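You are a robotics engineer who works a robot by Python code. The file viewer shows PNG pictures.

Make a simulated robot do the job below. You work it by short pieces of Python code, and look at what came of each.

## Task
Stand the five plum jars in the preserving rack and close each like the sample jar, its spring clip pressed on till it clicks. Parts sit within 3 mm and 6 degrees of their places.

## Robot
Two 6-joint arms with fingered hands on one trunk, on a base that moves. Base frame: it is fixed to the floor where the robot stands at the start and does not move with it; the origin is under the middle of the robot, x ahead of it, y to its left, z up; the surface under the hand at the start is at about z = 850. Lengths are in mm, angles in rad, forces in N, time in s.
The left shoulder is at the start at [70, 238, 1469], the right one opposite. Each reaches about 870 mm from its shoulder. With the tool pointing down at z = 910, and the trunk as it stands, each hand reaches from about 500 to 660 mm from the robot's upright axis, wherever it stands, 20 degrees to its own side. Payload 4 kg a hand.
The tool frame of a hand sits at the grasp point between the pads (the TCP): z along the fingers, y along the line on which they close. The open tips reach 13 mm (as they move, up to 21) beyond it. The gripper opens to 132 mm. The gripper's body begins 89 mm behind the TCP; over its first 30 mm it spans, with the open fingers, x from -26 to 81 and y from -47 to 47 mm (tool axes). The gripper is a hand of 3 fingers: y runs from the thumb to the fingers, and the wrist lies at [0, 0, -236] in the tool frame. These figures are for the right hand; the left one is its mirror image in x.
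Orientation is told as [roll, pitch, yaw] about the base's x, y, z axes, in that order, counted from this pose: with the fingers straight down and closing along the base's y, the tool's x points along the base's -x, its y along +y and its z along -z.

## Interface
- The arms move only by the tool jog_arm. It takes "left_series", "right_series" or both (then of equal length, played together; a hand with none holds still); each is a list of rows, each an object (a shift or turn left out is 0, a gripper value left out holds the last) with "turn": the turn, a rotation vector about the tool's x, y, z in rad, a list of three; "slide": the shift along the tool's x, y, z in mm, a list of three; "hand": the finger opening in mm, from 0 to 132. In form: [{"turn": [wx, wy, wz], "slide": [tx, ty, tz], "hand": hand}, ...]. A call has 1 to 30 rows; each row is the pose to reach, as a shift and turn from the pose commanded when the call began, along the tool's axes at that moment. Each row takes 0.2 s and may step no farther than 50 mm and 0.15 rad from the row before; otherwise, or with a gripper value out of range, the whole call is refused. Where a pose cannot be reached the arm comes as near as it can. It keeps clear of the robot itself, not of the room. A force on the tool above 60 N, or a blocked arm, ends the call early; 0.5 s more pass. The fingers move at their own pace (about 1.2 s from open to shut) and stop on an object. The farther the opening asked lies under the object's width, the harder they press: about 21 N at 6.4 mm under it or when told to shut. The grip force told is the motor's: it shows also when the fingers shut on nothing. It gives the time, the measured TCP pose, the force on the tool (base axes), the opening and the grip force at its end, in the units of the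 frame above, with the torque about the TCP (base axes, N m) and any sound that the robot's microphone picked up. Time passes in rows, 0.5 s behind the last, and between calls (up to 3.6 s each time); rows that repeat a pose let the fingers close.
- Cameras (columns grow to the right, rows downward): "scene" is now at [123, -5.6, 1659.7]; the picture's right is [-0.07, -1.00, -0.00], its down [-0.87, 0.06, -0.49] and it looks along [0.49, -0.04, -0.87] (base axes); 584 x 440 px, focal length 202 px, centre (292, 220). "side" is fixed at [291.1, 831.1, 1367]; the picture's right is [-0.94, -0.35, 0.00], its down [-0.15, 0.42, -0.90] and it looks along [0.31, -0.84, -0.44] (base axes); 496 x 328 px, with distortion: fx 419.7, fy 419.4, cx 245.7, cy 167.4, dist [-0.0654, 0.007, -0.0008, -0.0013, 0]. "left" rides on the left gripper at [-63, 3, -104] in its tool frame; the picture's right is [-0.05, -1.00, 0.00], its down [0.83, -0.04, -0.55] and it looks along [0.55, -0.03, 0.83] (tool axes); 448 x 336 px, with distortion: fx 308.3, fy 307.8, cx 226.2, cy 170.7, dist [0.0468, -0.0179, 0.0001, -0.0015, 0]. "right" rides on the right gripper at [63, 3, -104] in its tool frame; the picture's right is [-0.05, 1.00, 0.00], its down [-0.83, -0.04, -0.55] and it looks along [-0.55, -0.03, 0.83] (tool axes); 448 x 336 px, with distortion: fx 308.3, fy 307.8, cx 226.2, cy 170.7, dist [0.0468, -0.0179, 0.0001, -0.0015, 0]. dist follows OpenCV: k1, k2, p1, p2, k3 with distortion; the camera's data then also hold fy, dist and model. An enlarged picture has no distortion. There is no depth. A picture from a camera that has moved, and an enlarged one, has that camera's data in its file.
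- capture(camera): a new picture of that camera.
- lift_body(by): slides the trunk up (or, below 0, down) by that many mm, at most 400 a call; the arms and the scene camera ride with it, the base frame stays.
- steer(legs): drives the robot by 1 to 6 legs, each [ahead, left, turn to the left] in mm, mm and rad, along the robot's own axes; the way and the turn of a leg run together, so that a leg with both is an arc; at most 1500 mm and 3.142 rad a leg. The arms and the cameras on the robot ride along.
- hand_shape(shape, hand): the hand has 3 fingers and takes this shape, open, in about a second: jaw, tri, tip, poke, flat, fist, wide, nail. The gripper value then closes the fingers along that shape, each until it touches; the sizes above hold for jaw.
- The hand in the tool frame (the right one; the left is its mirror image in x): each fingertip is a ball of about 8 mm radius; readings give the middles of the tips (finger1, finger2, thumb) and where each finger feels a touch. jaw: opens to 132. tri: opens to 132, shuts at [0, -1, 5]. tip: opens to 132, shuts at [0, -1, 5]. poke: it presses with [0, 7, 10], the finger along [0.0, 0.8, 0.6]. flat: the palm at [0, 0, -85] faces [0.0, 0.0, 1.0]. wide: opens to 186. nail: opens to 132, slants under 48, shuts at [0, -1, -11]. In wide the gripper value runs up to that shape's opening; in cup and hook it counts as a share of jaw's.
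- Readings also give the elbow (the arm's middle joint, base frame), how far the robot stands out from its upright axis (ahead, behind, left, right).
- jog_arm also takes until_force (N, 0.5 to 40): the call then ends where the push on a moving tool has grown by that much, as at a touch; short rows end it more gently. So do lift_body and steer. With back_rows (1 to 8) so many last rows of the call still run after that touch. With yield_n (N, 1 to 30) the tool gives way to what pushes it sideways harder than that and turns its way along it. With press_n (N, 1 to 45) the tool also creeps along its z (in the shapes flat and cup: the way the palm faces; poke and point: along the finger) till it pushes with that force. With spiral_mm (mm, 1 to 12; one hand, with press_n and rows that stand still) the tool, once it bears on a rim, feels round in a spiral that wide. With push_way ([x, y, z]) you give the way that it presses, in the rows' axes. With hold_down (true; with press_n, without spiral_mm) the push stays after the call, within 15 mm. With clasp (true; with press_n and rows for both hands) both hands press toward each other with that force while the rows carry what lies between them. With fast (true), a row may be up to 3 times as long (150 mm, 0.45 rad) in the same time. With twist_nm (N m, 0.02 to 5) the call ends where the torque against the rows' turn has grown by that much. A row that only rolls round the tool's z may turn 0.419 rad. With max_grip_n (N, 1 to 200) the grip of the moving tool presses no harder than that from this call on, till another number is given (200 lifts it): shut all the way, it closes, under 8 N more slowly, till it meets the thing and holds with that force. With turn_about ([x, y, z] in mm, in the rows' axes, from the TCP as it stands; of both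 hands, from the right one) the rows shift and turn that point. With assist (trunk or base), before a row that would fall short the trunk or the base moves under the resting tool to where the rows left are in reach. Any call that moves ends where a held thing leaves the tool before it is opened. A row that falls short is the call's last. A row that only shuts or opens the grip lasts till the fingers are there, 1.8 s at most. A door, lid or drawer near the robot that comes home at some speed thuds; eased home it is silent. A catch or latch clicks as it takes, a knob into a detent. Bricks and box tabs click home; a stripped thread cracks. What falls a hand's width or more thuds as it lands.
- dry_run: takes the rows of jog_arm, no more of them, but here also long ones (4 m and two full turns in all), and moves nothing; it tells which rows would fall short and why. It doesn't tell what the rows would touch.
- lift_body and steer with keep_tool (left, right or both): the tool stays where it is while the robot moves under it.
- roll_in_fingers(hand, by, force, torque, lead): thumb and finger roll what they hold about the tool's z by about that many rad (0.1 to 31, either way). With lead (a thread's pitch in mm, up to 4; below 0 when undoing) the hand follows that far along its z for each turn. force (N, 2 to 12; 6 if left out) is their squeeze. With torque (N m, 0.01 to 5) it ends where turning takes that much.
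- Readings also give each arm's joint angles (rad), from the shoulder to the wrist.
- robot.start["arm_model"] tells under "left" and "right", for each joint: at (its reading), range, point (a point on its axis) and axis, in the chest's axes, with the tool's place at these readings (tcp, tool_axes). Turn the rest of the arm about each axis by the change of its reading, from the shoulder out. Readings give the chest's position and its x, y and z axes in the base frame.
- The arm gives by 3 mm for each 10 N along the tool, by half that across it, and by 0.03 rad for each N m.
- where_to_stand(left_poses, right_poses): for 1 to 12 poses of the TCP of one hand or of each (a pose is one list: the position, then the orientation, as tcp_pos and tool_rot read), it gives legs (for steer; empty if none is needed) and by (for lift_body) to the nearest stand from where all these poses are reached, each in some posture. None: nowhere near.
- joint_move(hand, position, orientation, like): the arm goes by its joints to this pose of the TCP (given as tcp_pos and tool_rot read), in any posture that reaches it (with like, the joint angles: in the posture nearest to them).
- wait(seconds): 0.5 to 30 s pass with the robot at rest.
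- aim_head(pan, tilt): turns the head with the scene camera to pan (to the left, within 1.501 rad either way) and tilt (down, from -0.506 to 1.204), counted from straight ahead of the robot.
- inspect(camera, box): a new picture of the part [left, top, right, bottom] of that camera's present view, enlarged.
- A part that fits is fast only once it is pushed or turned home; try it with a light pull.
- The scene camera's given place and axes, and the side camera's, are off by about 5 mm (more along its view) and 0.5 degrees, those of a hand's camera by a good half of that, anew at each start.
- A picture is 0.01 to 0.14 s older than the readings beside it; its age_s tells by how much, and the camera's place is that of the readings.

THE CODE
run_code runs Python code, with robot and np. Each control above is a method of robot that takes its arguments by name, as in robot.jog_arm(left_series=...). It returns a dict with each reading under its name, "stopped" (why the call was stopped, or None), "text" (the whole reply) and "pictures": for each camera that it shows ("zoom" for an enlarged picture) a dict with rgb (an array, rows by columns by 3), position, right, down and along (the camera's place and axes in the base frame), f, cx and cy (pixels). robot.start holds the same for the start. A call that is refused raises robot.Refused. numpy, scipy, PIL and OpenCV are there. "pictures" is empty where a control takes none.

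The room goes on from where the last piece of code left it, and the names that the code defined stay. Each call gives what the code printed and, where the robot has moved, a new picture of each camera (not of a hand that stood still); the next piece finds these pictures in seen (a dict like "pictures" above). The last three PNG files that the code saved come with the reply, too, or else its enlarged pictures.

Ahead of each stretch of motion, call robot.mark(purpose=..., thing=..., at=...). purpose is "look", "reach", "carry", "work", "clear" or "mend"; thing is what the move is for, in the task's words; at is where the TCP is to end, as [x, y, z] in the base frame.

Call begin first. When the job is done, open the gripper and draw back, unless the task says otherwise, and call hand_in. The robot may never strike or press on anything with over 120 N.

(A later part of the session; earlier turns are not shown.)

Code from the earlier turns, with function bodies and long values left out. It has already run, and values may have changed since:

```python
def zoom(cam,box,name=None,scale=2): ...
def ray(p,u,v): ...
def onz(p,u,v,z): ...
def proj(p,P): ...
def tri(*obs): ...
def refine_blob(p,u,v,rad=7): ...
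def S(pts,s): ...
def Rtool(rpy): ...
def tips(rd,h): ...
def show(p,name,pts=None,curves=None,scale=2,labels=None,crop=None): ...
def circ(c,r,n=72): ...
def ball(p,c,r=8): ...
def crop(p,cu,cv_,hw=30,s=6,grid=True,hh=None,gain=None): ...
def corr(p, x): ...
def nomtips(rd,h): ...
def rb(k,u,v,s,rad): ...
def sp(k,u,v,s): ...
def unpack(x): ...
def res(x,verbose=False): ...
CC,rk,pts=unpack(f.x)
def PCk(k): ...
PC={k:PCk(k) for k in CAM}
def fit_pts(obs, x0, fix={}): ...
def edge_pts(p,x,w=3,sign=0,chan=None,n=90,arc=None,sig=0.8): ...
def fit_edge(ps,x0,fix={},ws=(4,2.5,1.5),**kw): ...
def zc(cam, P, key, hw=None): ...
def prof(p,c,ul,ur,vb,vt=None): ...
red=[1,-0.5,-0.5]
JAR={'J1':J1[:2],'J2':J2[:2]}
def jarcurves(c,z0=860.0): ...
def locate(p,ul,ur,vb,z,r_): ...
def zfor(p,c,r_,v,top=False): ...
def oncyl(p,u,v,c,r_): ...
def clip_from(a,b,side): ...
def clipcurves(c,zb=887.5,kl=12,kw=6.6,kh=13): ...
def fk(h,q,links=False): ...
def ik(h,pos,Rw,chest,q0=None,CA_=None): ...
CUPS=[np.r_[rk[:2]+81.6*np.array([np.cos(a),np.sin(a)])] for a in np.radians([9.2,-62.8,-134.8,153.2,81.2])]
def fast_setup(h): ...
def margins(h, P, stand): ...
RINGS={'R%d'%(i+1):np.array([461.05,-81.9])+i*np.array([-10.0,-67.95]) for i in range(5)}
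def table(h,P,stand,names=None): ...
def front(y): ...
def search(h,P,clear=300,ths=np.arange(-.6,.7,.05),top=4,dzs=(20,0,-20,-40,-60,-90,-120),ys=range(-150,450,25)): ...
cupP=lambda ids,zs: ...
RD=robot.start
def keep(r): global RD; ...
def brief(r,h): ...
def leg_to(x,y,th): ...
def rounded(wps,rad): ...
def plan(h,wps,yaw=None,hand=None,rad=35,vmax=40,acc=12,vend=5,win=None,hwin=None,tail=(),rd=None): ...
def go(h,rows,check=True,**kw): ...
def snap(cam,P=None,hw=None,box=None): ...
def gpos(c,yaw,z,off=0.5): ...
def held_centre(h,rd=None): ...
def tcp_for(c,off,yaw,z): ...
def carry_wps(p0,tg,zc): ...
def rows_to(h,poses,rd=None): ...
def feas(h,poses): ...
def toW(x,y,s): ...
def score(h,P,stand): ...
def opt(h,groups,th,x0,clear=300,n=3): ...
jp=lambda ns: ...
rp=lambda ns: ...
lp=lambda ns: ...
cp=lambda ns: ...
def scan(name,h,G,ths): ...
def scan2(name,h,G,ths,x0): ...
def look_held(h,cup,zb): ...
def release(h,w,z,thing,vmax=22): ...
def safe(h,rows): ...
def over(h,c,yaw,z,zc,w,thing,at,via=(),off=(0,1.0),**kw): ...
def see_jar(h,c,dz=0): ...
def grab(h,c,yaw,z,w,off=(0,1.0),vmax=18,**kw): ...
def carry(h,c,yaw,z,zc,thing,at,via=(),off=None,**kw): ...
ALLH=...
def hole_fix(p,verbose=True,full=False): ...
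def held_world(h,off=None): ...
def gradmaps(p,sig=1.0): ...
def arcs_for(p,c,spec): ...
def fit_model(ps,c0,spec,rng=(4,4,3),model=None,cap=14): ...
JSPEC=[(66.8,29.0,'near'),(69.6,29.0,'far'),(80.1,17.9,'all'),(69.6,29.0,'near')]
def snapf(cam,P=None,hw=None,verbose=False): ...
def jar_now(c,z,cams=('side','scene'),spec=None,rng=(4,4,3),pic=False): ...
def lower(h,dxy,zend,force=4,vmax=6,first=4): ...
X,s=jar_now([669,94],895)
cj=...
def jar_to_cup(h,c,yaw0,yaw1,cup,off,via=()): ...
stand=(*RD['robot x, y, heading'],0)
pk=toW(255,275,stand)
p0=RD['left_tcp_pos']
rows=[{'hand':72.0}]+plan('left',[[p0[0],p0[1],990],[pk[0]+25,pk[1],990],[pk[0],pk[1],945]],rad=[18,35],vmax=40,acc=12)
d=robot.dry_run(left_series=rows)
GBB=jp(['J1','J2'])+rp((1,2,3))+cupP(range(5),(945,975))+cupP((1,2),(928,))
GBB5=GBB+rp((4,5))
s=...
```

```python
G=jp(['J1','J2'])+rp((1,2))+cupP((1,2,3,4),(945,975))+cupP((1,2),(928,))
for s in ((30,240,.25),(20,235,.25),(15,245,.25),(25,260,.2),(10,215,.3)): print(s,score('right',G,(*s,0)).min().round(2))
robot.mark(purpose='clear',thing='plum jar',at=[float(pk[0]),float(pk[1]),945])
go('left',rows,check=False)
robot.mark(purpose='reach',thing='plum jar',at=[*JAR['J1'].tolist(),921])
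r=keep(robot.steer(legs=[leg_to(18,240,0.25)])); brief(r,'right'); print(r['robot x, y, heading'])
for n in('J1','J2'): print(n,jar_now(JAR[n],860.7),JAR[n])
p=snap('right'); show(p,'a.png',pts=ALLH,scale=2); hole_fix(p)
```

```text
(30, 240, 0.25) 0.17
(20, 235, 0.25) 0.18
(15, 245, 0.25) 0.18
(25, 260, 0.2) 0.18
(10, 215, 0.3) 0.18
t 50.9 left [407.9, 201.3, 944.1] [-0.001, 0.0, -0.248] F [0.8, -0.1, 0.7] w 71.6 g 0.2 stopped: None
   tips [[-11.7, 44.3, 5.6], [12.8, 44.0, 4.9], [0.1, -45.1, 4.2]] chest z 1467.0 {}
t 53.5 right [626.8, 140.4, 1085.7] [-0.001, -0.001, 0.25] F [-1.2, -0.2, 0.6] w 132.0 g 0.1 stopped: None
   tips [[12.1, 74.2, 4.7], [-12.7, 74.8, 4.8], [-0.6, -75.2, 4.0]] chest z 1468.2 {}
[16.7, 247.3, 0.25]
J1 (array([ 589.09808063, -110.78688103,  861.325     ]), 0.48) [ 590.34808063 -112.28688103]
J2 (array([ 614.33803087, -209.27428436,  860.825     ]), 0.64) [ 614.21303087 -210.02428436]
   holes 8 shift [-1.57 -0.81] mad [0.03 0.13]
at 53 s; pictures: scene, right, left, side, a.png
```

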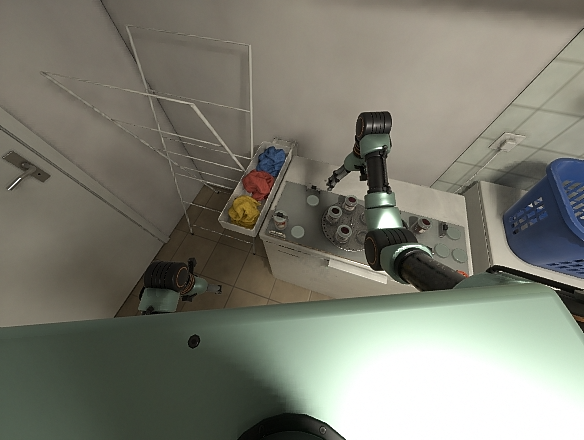

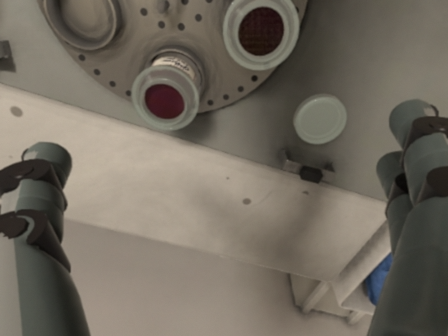

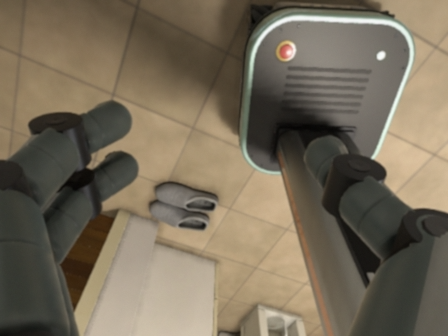

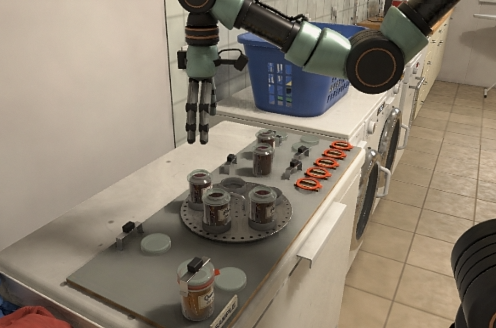

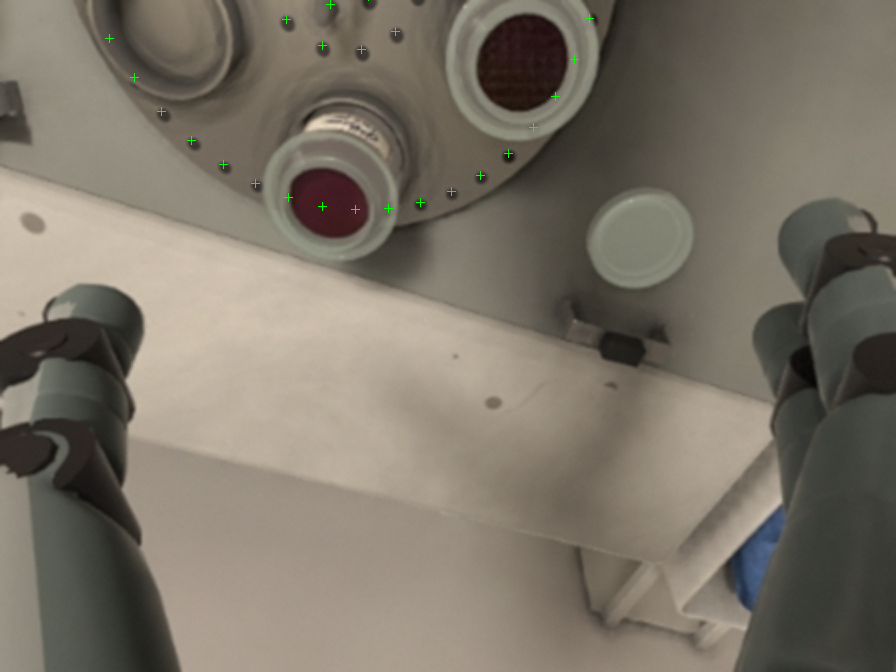

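```python
y0=np.radians(-25)
over('right',JAR['J1'],y0,962,1000,76,'plum jar',921,off=(0,1.3),rad=35)
cj=see_jar('right',JAR['J1'])
```

```text
t 56.7 right [590.8, -114.7, 963.6] [0.001, 0.005, -0.433] F [0.1, -0.3, -0.4] w 75.9 g 0.1 stopped: None
   tips [[12.5, 45.8, 4.8], [-11.7, 45.6, 5.8], [-0.2, -46.1, 3.6]] chest z 1467.3 {}
   aimed [ 589.8 -113.5  962. ] 12 rows
jar by hand cam [ 591.9 -112.5] was [ 590.3 -112.3] res 0.78
at 57 s; pictures: scene, right, side, b.png, a.png
```

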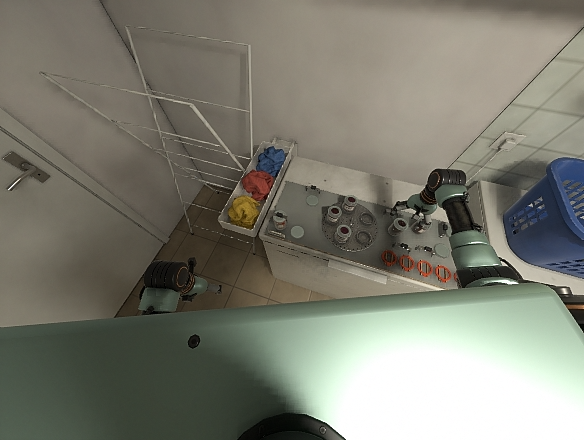

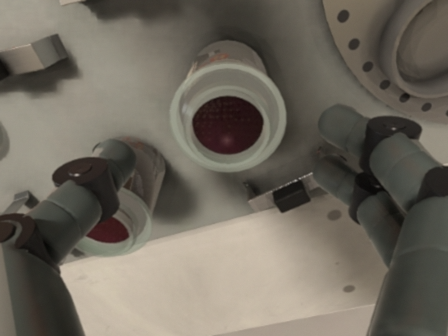

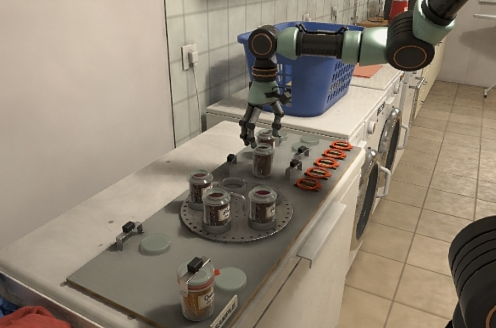

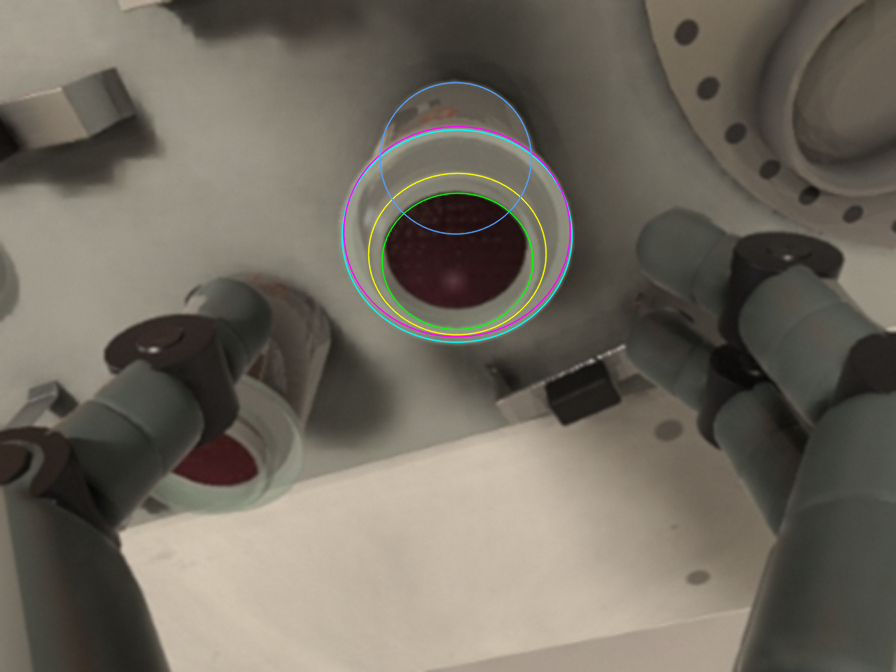

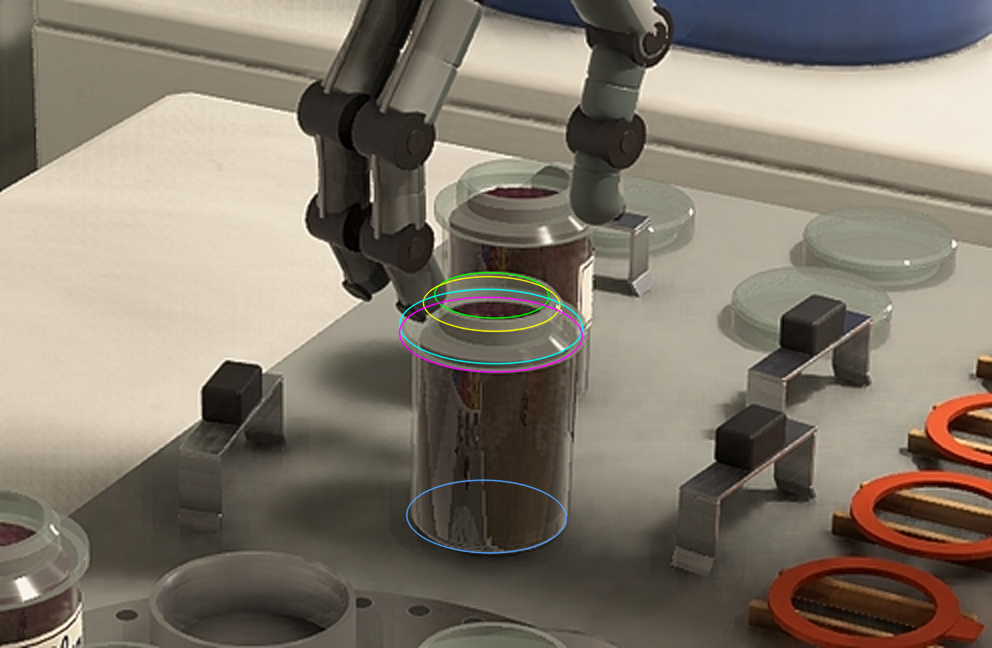

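```python
jar_to_cup('right',(cj+JAR['J1'])/2,y0,y0-np.radians(71),1,(0,1.4))
print('cup1',jar_now(CUPS[1],867,pic=True),CUPS[1])
```

```text
t 59.2 right [589.9, -114.0, 920.9] [-0.002, -0.005, -0.442] F [0.6, 0.9, 0.0] w 45.0 g 20.9 stopped: None
   tips [[12.7, 30.6, 5.3], [-12.4, 31.2, 5.2], [-0.1, -29.8, 2.9]] chest z 1467.3 {'right_touch': [[9.5, 24.8, 5.6], [-10.0, 25.6, 4.8], [-0.5, -25.2, 1.3]]}
   aimed [ 590.5 -113.7  921. ]
t 62.4 right [623.2, 8.5, 956.4] [-0.002, 0.0, -1.677] F [1.1, 0.7, -2.1] w 45.0 g 22.2 stopped: None
   tips [[12.7, 30.6, 5.3], [-12.4, 31.2, 5.2], [-0.1, -29.8, 2.9]] chest z 1467.3 {'right_touch': [[8.4, 24.9, 4.7], [-9.9, 26.5, 4.7], [0.0, -25.1, 2.4]]}
   aimed [622.7   9.2 956. ] 14 rows
jar [624.58415426   7.22744254 895.825     ] 0.59 by readings [624.6   8.4] cup [624.1   9.1]
t 64.5 right [622.6, 12.1, 927.9] [0.0, 0.0, -1.677] F [0.7, -1.1, -1.2] w 45.0 g 21.5 stopped: stopped in row 7 (right hand): the force on the tool changed by as much as was asked; the commanded pose now lies on the row's line, as far along as the tool got
   tips [[12.7, 30.6, 5.3], [-12.4, 31.2, 5.2], [-0.1, -29.8, 2.9]] chest z 1467.4 {'right_touch': [[9.2, 25.1, 5.5], [-9.7, 25.9, 4.2], [0.0, -24.5, 2.0]]}
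cup1 (array([625.08444209,   9.09099027, 867.        ]), 0.58) [624.08444209   9.09099027]
at 64 s; pictures: scene, right, side, a.png, b.png
```

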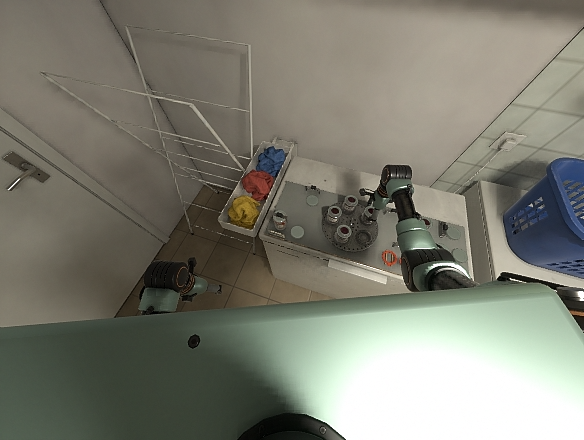

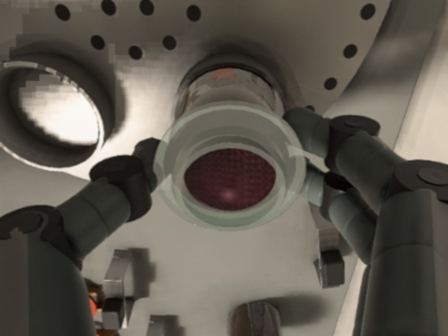

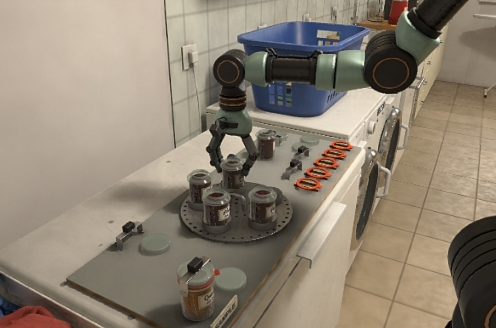

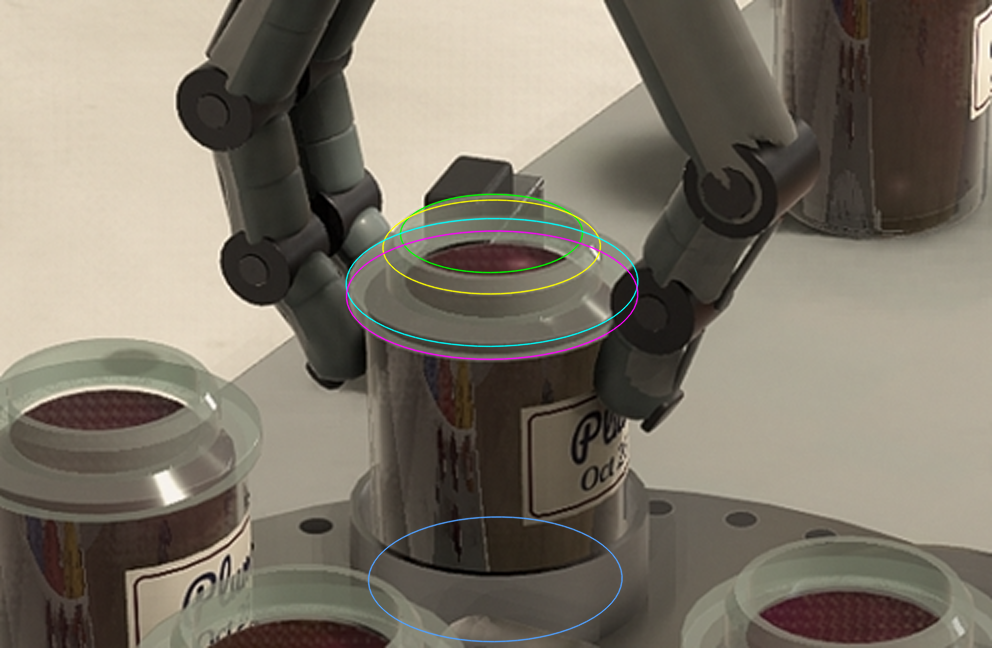

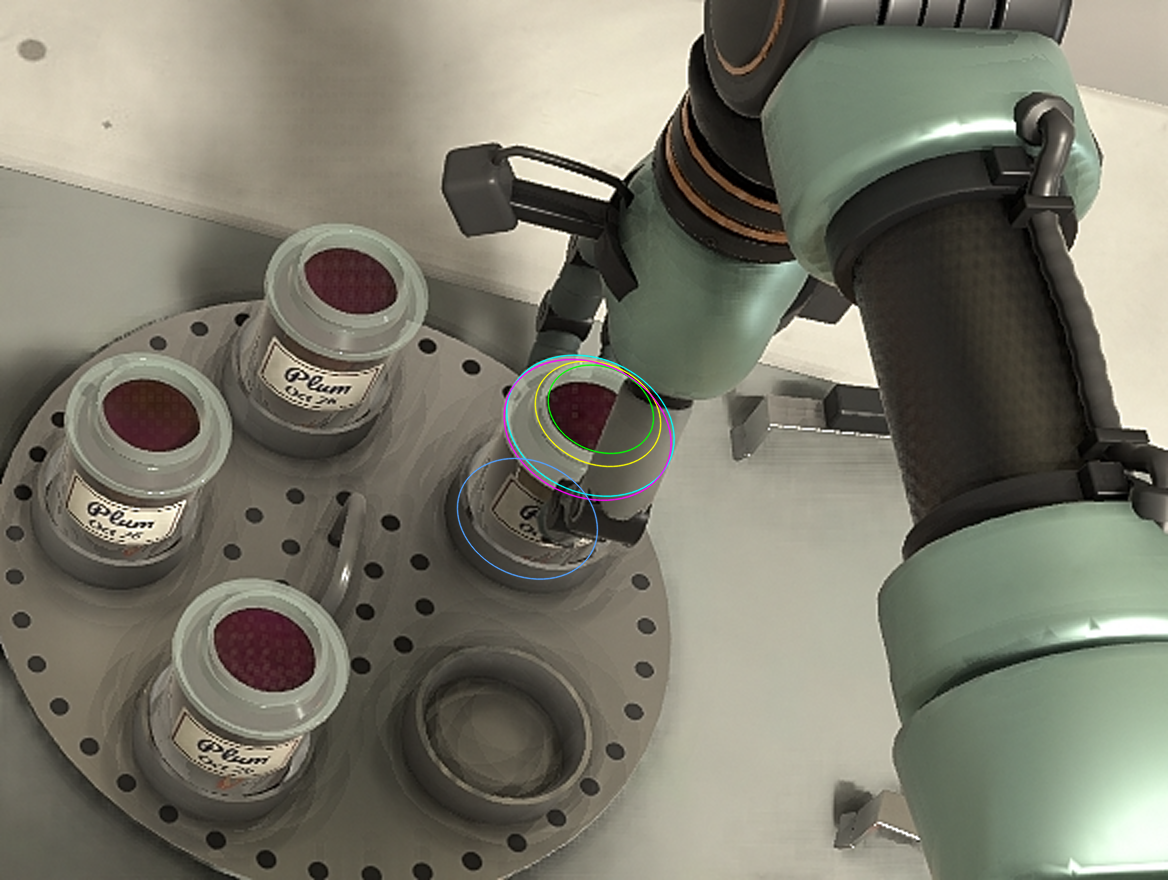

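```python
release('right',72,975,'plum jar')
y0=np.radians(-8)
over('right',JAR['J2'],y0,962,980,76,'plum jar',921,off=(0,1.3))
cj=see_jar('right',JAR['J2'])
```

```text
t 66.9 right [622.4, 10.7, 974.4] [-0.002, 0.0, -1.677] F [0.0, -0.5, 0.4] w 70.6 g 0.1 stopped: None
   tips [[11.6, 44.5, 4.6], [-11.9, 44.2, 4.2], [-0.4, -45.2, 3.8]] chest z 1467.5 {}
t 70.2 right [615.1, -211.6, 961.5] [0.006, 0.003, -0.138] F [-0.4, 0.7, -0.7] w 74.6 g 0.1 stopped: None
   tips [[12.1, 44.6, 5.1], [-12.5, 45.9, 5.4], [0.4, -46.9, 4.4]] chest z 1467.5 {}
   aimed [ 614.  -211.3  962. ] 15 rows
jar by hand cam [ 614.5 -210.3] was [ 614.2 -210. ] res 0.53
at 70 s; pictures: scene, right, side, b.png, a.png
```

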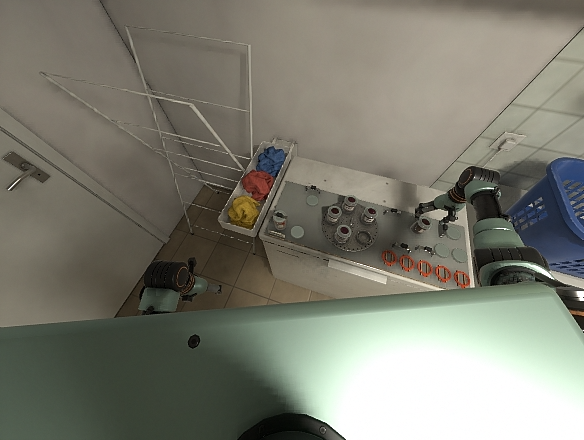

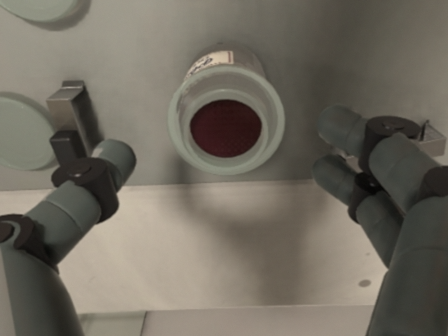

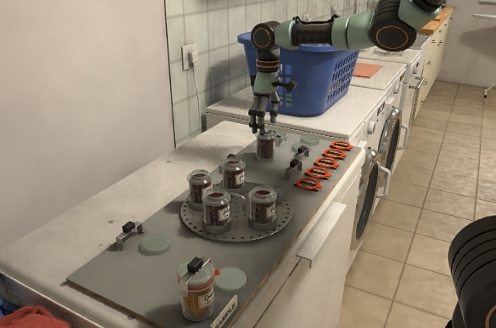

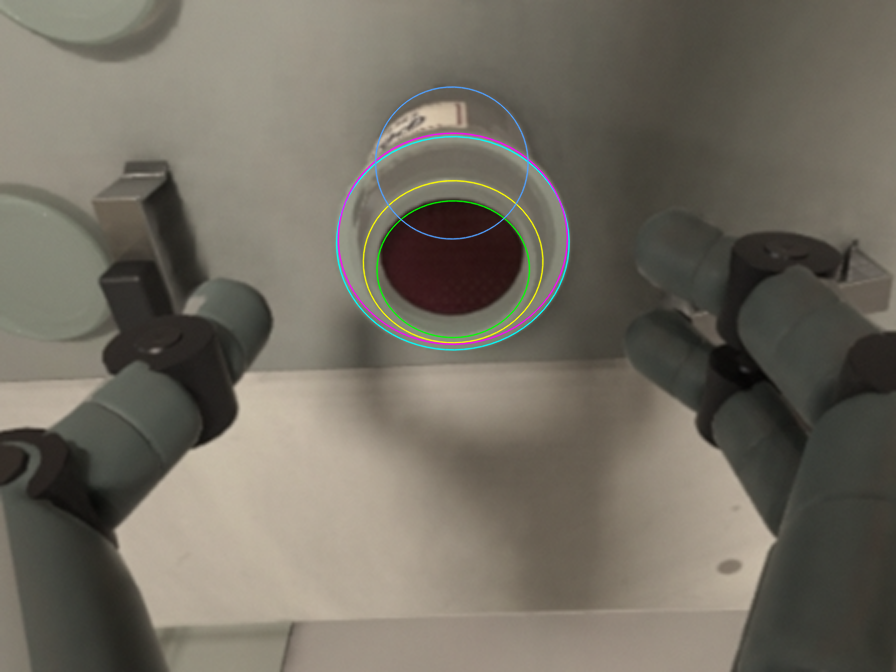

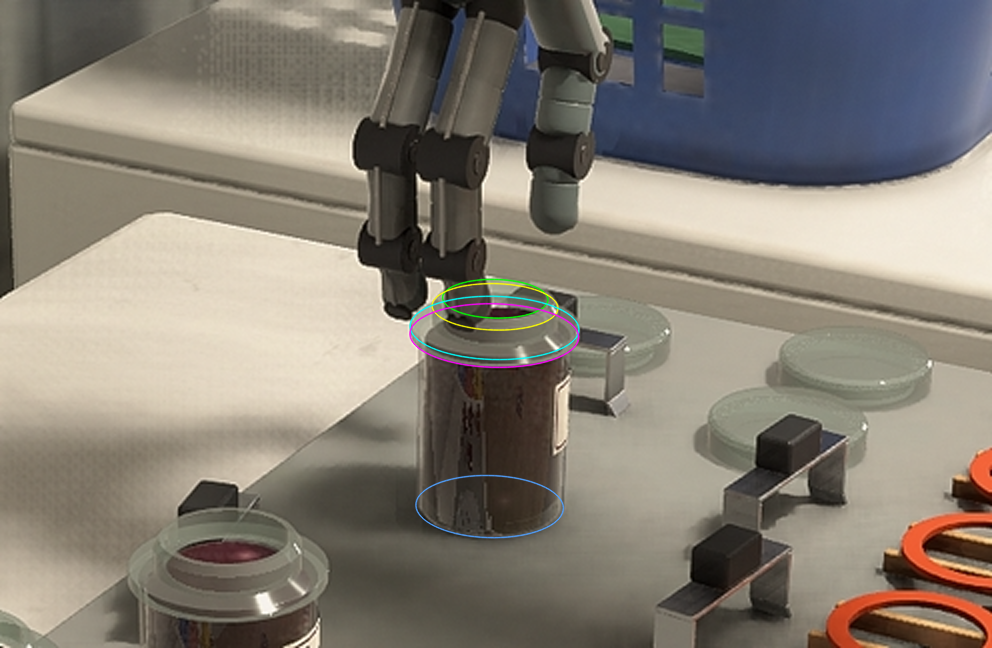

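```python
jar_to_cup('right',(cj+JAR['J2'])/2,y0,y0-np.radians(37),2,(0,1.4))
print('cup2',jar_now(CUPS[2],867,pic=True),CUPS[2])
```

```text
t 72.8 right [613.6, -210.0, 921.5] [-0.005, 0.0, -0.139] F [-0.3, -0.7, 0.2] w 45.7 g 21.2 stopped: None
   tips [[12.4, 30.0, 5.0], [-11.9, 31.6, 4.5], [-0.5, -30.0, 3.4]] chest z 1468.0 {'right_touch': [[9.4, 25.0, 3.4], [-9.2, 25.6, 3.9], [-1.1, -24.5, 0.7]]}
   aimed [ 614.2 -211.6  921. ]
t 75.9 right [525.8, 23.0, 955.5] [0.005, -0.001, -0.784] F [-0.2, 0.5, -1.6] w 45.1 g 21.1 stopped: None
   tips [[12.4, 30.0, 5.0], [-11.9, 31.6, 4.5], [-0.5, -30.0, 3.4]] chest z 1468.4 {'right_touch': [[8.0, 24.8, 4.9], [-9.0, 25.8, 5.0], [-1.5, -24.8, 1.8]]}
   aimed [528.3  22.8 956. ] 14 rows
jar [529.43050173  23.25266259 895.925     ] 0.62 by readings [526.8  24. ] cup [529.3  23.8]
t 78.0 right [528.3, 22.1, 928.2] [0.006, -0.003, -0.784] F [-0.2, 0.1, -1.0] w 45.0 g 21.1 stopped: stopped in row 6 (right hand): the force on the tool changed by as much as was asked; the commanded pose now lies on the row's line, as far along as the tool got
   tips [[12.4, 30.0, 5.0], [-11.9, 31.6, 4.5], [-0.5, -30.0, 3.4]] chest z 1468.3 {'right_touch': [[8.2, 24.8, 5.6], [-9.1, 25.8, 4.7], [-0.7, -24.5, 2.1]]}
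cup2 (array([529.91209971,  23.64139423, 868.125     ]), 0.66) [529.28709971  23.76639423]
at 78 s; pictures: scene, right, side, a.png, b.png
```

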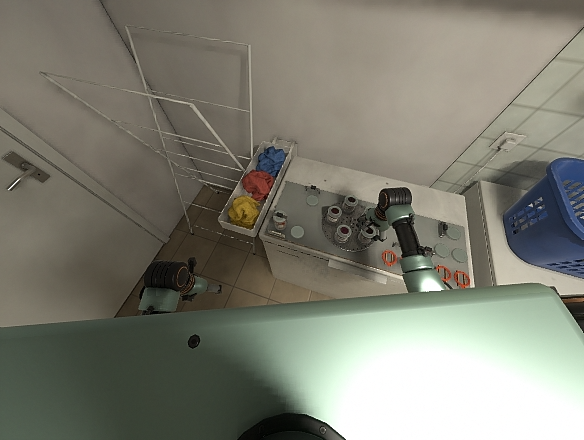

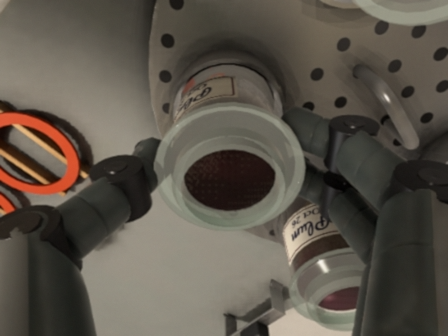

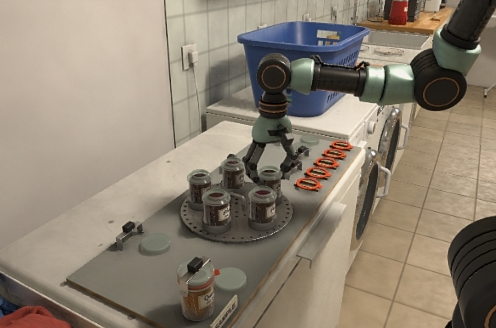

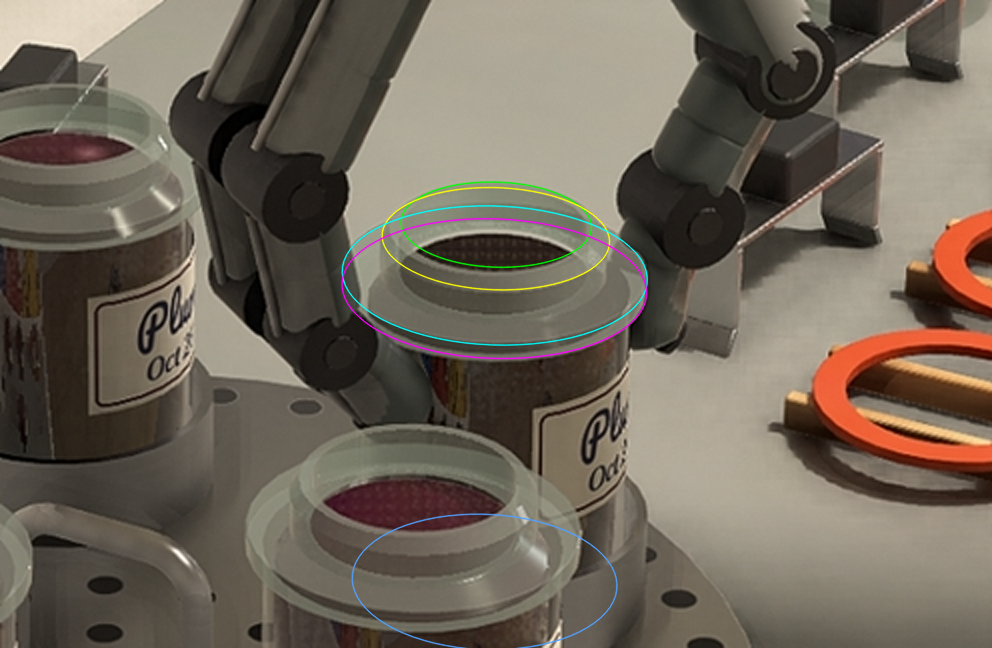

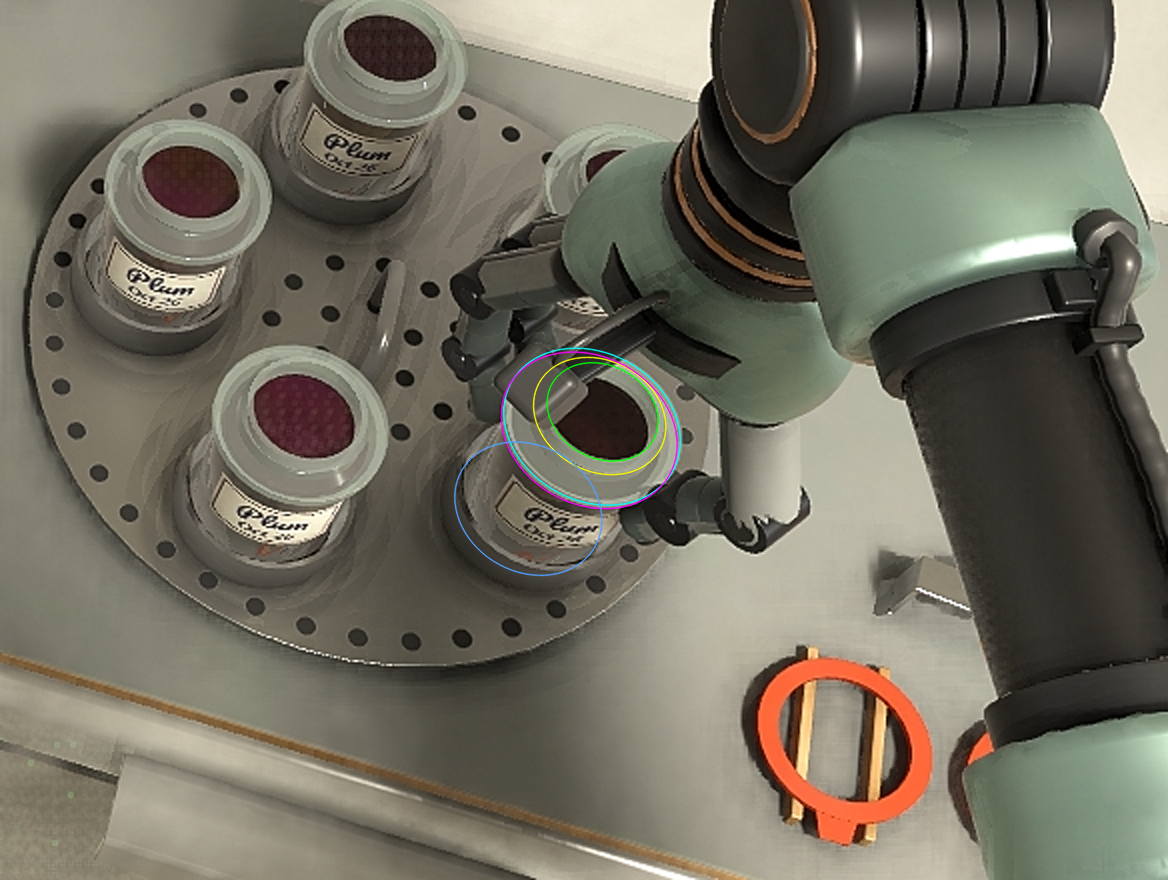

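```python
e_row=np.array([np.cos(np.radians(81.6)),np.sin(np.radians(81.6))]); e_f=np.array([e_row[1],-e_row[0]])
for (u,v) in [(176,631),(186,631),(243,636),(253,636),(167,794),(177,794),(239,797),(249,797)]:
    P=onz(PC['sc_mid'],*S([(u,v)],2)[0],868.7)[:2]-RINGS['R1']; print(round(P@e_row,1),round(P@e_f,1))
YR=np.radians(24.6); YP=YR+np.radians(44.4)
for n in RINGS: print(n,[feas('right',[[*RINGS[n],z,YR]])[1][:90] for z in (874,900,920)])
for i in range(5): print(i,[feas('right',[[*CUPS[i],z,YP]])[1][:90] for z in (943,975)])
stand=(*RD['robot x, y, heading'],0); table('right',rp(range(1,6)),stand)
```

```text
14.0 30.4
10.4 30.6
-10.1 30.1
-13.7 30.3
14.0 -32.2
10.5 -32.0
-11.0 -31.6
-14.5 -31.4
R1 ['every row is in reach', 'every row is in reach', 'every row is in reach']
R2 ['every row is in reach', 'every row is in reach', 'every row is in reach']
R3 ['every row is in reach', 'every row is in reach', 'every row is in reach']
R4 ['every row is in reach', 'every row is in reach', 'every row is in reach']
R5 ['every row is in reach', 'every row is in reach', 'every row is in reach']
0 ['every row is in reach', 'every row is in reach']
1 ['every row is in reach', 'every row is in reach']
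2 ['every row is in reach', 'every row is in reach']
3 ['every row is in reach', 'every row is in reach']
4 ['every row is in reach', 'every row is in reach']
[461 -82 875] q1 -0.21 q2 0.57 q4 1.55 wp 1.35 over -143  sc 0.63
[461 -82 905] q1 -0.24 q2 0.64 q4 1.66 wp 1.41 over -164  sc 0.55
[ 451 -150  875] q1 -0.28 q2 0.74 q4 1.48 wp 1.22 over -128  sc 0.43
[ 451 -150  905] q1 -0.34 q2 0.83 q4 1.59 wp 1.25 over -149  sc 0.33
[ 441 -218  875] q1 -0.34 q2 0.87 q4 1.36 wp 1.10 over -106  sc 0.29
[ 441 -218  905] q1 -0.42 q2 0.98 q4 1.47 wp 1.09 over -126  sc 0.19
[ 431 -286  875] q1 -0.35 q2 0.95 q4 1.17 wp 1.02 over -75  sc 0.22
[ 431 -286  905] q1 -0.46 q2 1.07 q4 1.29 wp 0.99 over -94  sc 0.13
[ 421 -354  875] q1 -0.26 q2 0.97 q4 0.89 wp 1.00 over -39  sc 0.21
[ 421 -354  905] q1 -0.40 q2 1.08 q4 1.04 wp 0.98 over -57  sc 0.12
at 78 s; pictures: scene, side
```

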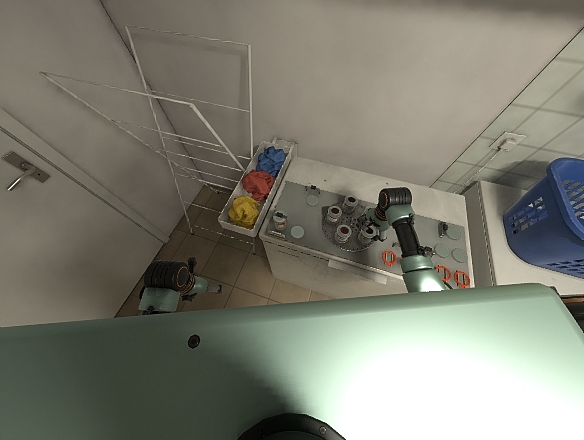

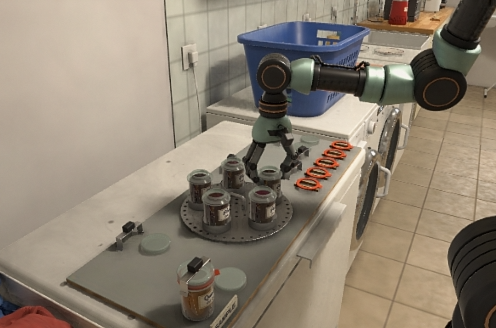

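```python
def tool_of(h,P): return Rtool(RD[h+'_tool_rot']).T@(np.array(P)-RD[h+'_tcp_pos'])
p=snap('right'); zz=RD['right_tcp_pos'][2]
X,s=fit_model([p],np.r_[held_world('right',(0,1.4))[:2],zz-61],JSPEC,(3,3,3)); print('held jar in tool frame',tool_of('right',X+[0,0,68]).round(2),s)
release('right',72,972,'plum jar')
BIAS=2.0*e_row
over('right',RINGS['R1']+BIAS,YR,892,975,64,'rubber ring',874,off=(0,0.5),rad=40,win=(0,35))
def see_ring(c,z=871.4,pic=True):
    p=snap('right')
    xi,e=fit_edge([p],[*c,z,21.8],fix={2:z,3:21.8},ws=(7,4,2),sign=1,chan=red)
    xo,e2=fit_edge([p],[*xi[:3],28.9],fix={2:z,3:28.9},ws=(4,2),sign=-1,chan=red)
    xf,e3=fit_edge([p],[*xo[:3],28.9],fix={3:28.9},ws=(2,),sign=-1,chan=red)
    print('ring',xi[:2].round(1),xo[:2].round(1),'free z',xf[:3].round(1),'was',np.round(c,1),round(e,2),round(e2,2))
    if pic: show(p,'b.png',curves=[circ(xi[:3],xi[3]),circ(xo[:3],xo[3])],scale=2)
    return (xi[:2]+xo[:2])/2
cr=see_ring(RINGS['R1'])
TP=nomtips(RD,'right'); cur=[circ([*RINGS['R1'],871.4],28.9)]
p=snap('side',[*RINGS['R1'],890]); show(p,'a.png',curves=[ball(p,t) for t in TP]+cur,scale=2.4)
p=snapf('scene',[*RINGS['R1'],890]); show(p,'c.png',curves=[ball(p,t) for t in TP]+cur,scale=2)
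```

```text
held jar in tool frame [-1.62  1.63 -5.86] 0.71
t 80.5 right [527.0, 22.6, 972.2] [0.005, -0.003, -0.784] F [0.6, 0.3, -0.5] w 70.5 g 0.1 stopped: None
   tips [[12.9, 44.3, 5.2], [-11.1, 43.5, 5.5], [0.4, -43.5, 4.5]] chest z 1468.4 {}
t 83.4 right [462.3, -80.9, 890.3] [-0.001, 0.004, 0.427] F [0.0, 0.2, -0.4] w 64.2 g 0.0 stopped: None
   tips [[12.0, 39.8, 5.2], [-12.0, 39.7, 4.7], [-0.1, -40.7, 3.9]] chest z 1468.4 {}
   aimed [461.6 -80.4 892. ] 13 rows
ring [460.6 -82.1] [460.8 -81.9] free z [460.5 -82.  872. ] was [461.  -81.9] 0.37 0.29
at 83 s; pictures: scene, right, side, b.png, a.png, c.png
```

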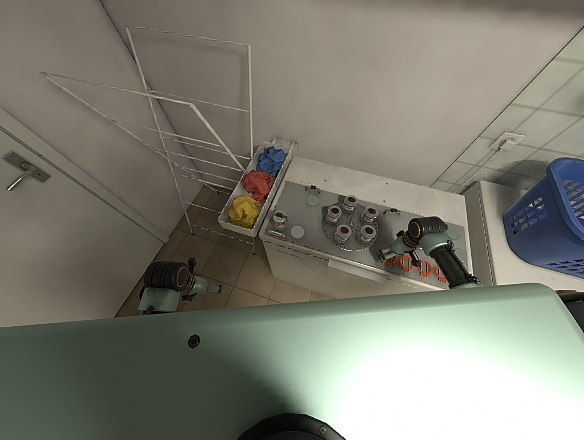

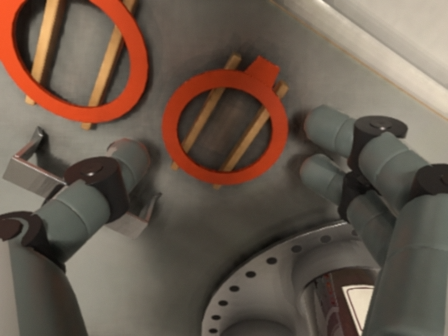

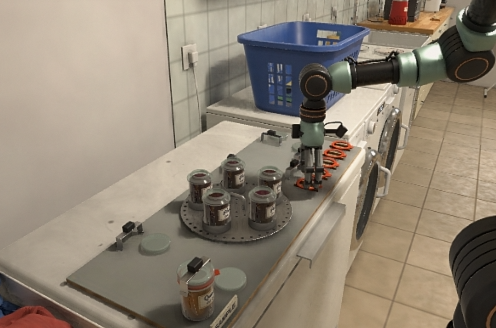

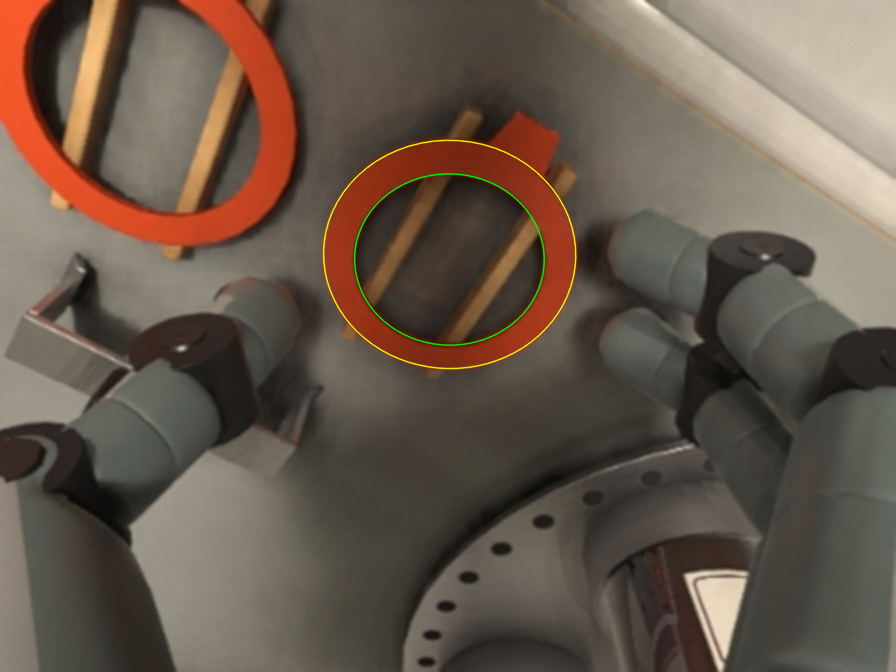

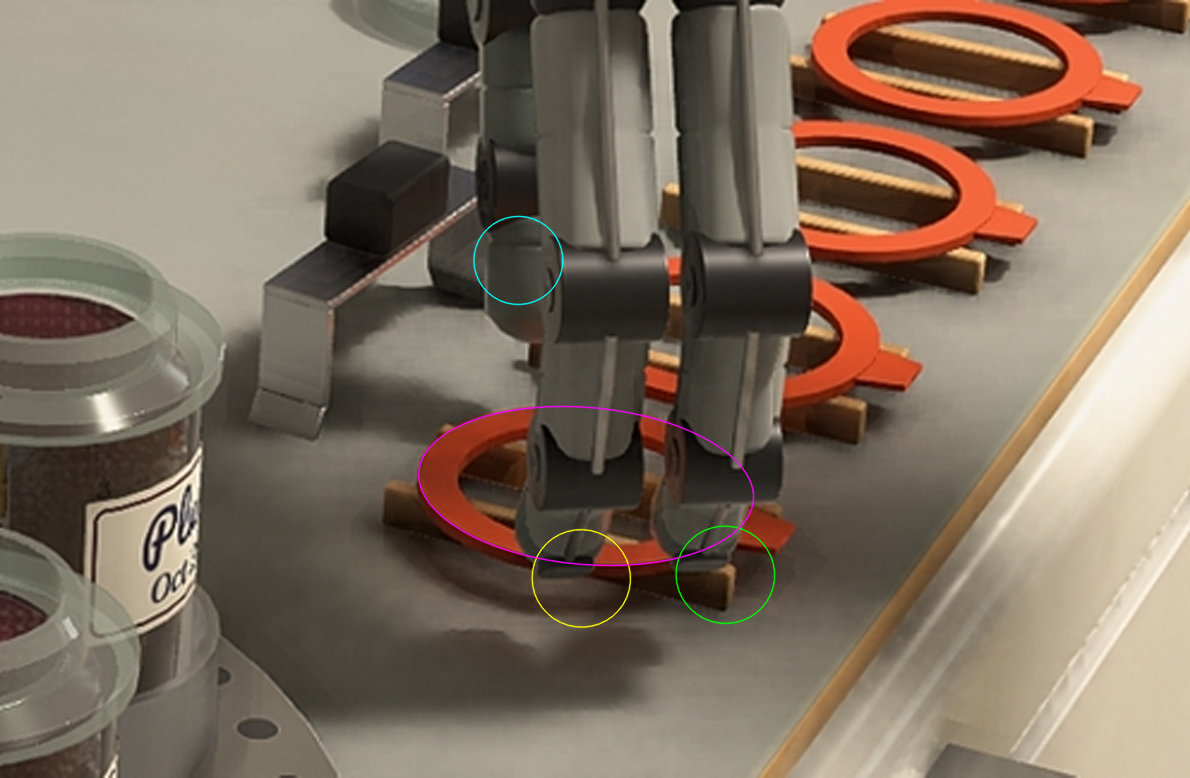

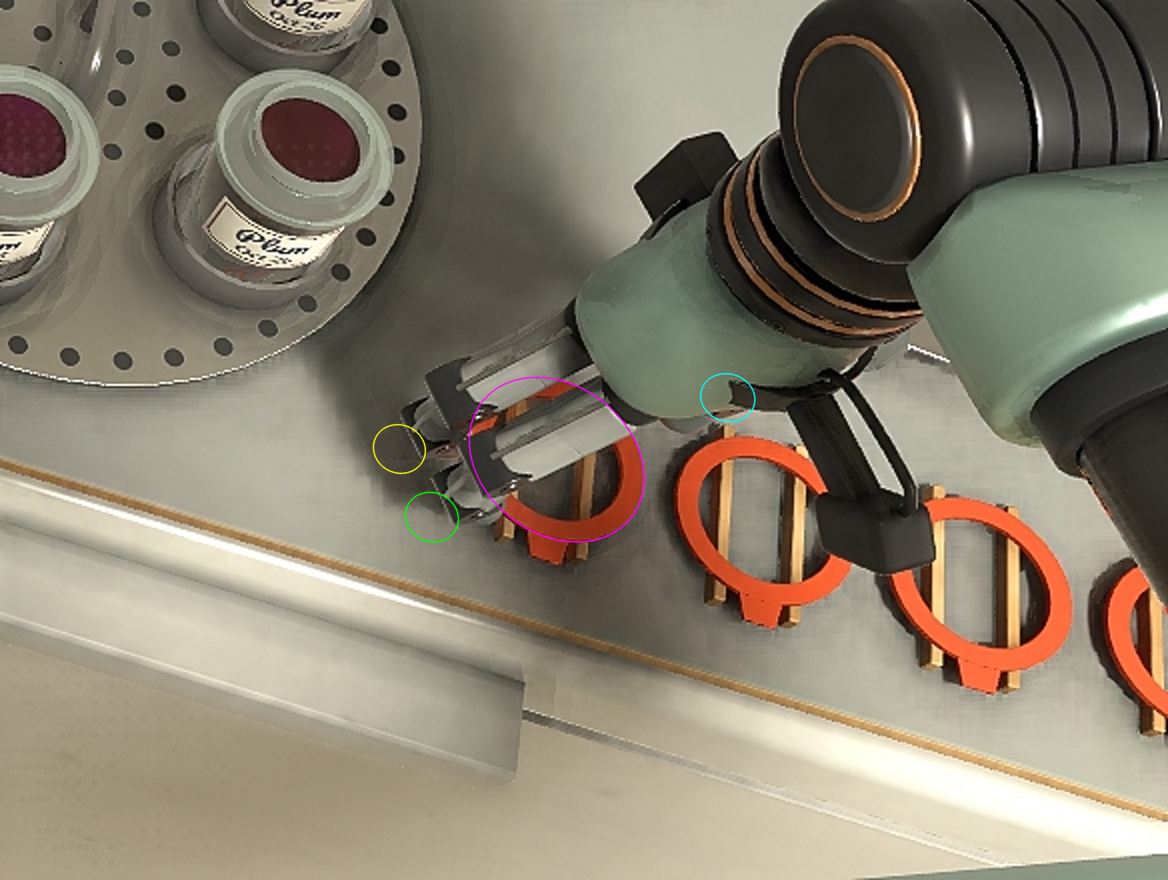

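```python
grab('right',(cr+RINGS['R1'])/2+BIAS,YR,875,40,off=(0,0.5),vmax=6,until_force=2.5,max_grip_n=5)
TP=tips(RD,'right'); cur=[circ([*RINGS['R1'],871.4],28.9),circ([*RINGS['R2'],871.4],28.9)]
p=snap('side',[*RINGS['R1'],880]); show(p,'a.png',curves=[ball(p,t) for t in TP]+cur,scale=2.4)
cr2=see_ring(RINGS['R1']+BIAS); print(tool_of('right',[*cr2,871.4]))
```

```text
t 85.3 right [461.5, -81.3, 875.5] [-0.004, -0.004, 0.426] F [-0.5, 0.2, -0.2] w 52.4 g 4.5 stopped: None
   tips [[11.7, 33.5, 5.1], [-11.8, 33.8, 4.7], [0.1, -34.0, 4.3]] chest z 1468.4 {'right_touch': [[8.8, 27.9, 4.9], [-8.0, 28.8, 5.5], [-0.1, -28.5, 5.3]]}
   aimed [461.4 -80.4 875. ]
ring [460.4 -79.7] [460.7 -79.5] free z [460.2 -79.7 872.3] was [461.3 -79.9] 0.41 0.79
[0.19167924 1.95558542 4.09147649]
at 85 s; pictures: scene, right, side, a.png, b.png
```

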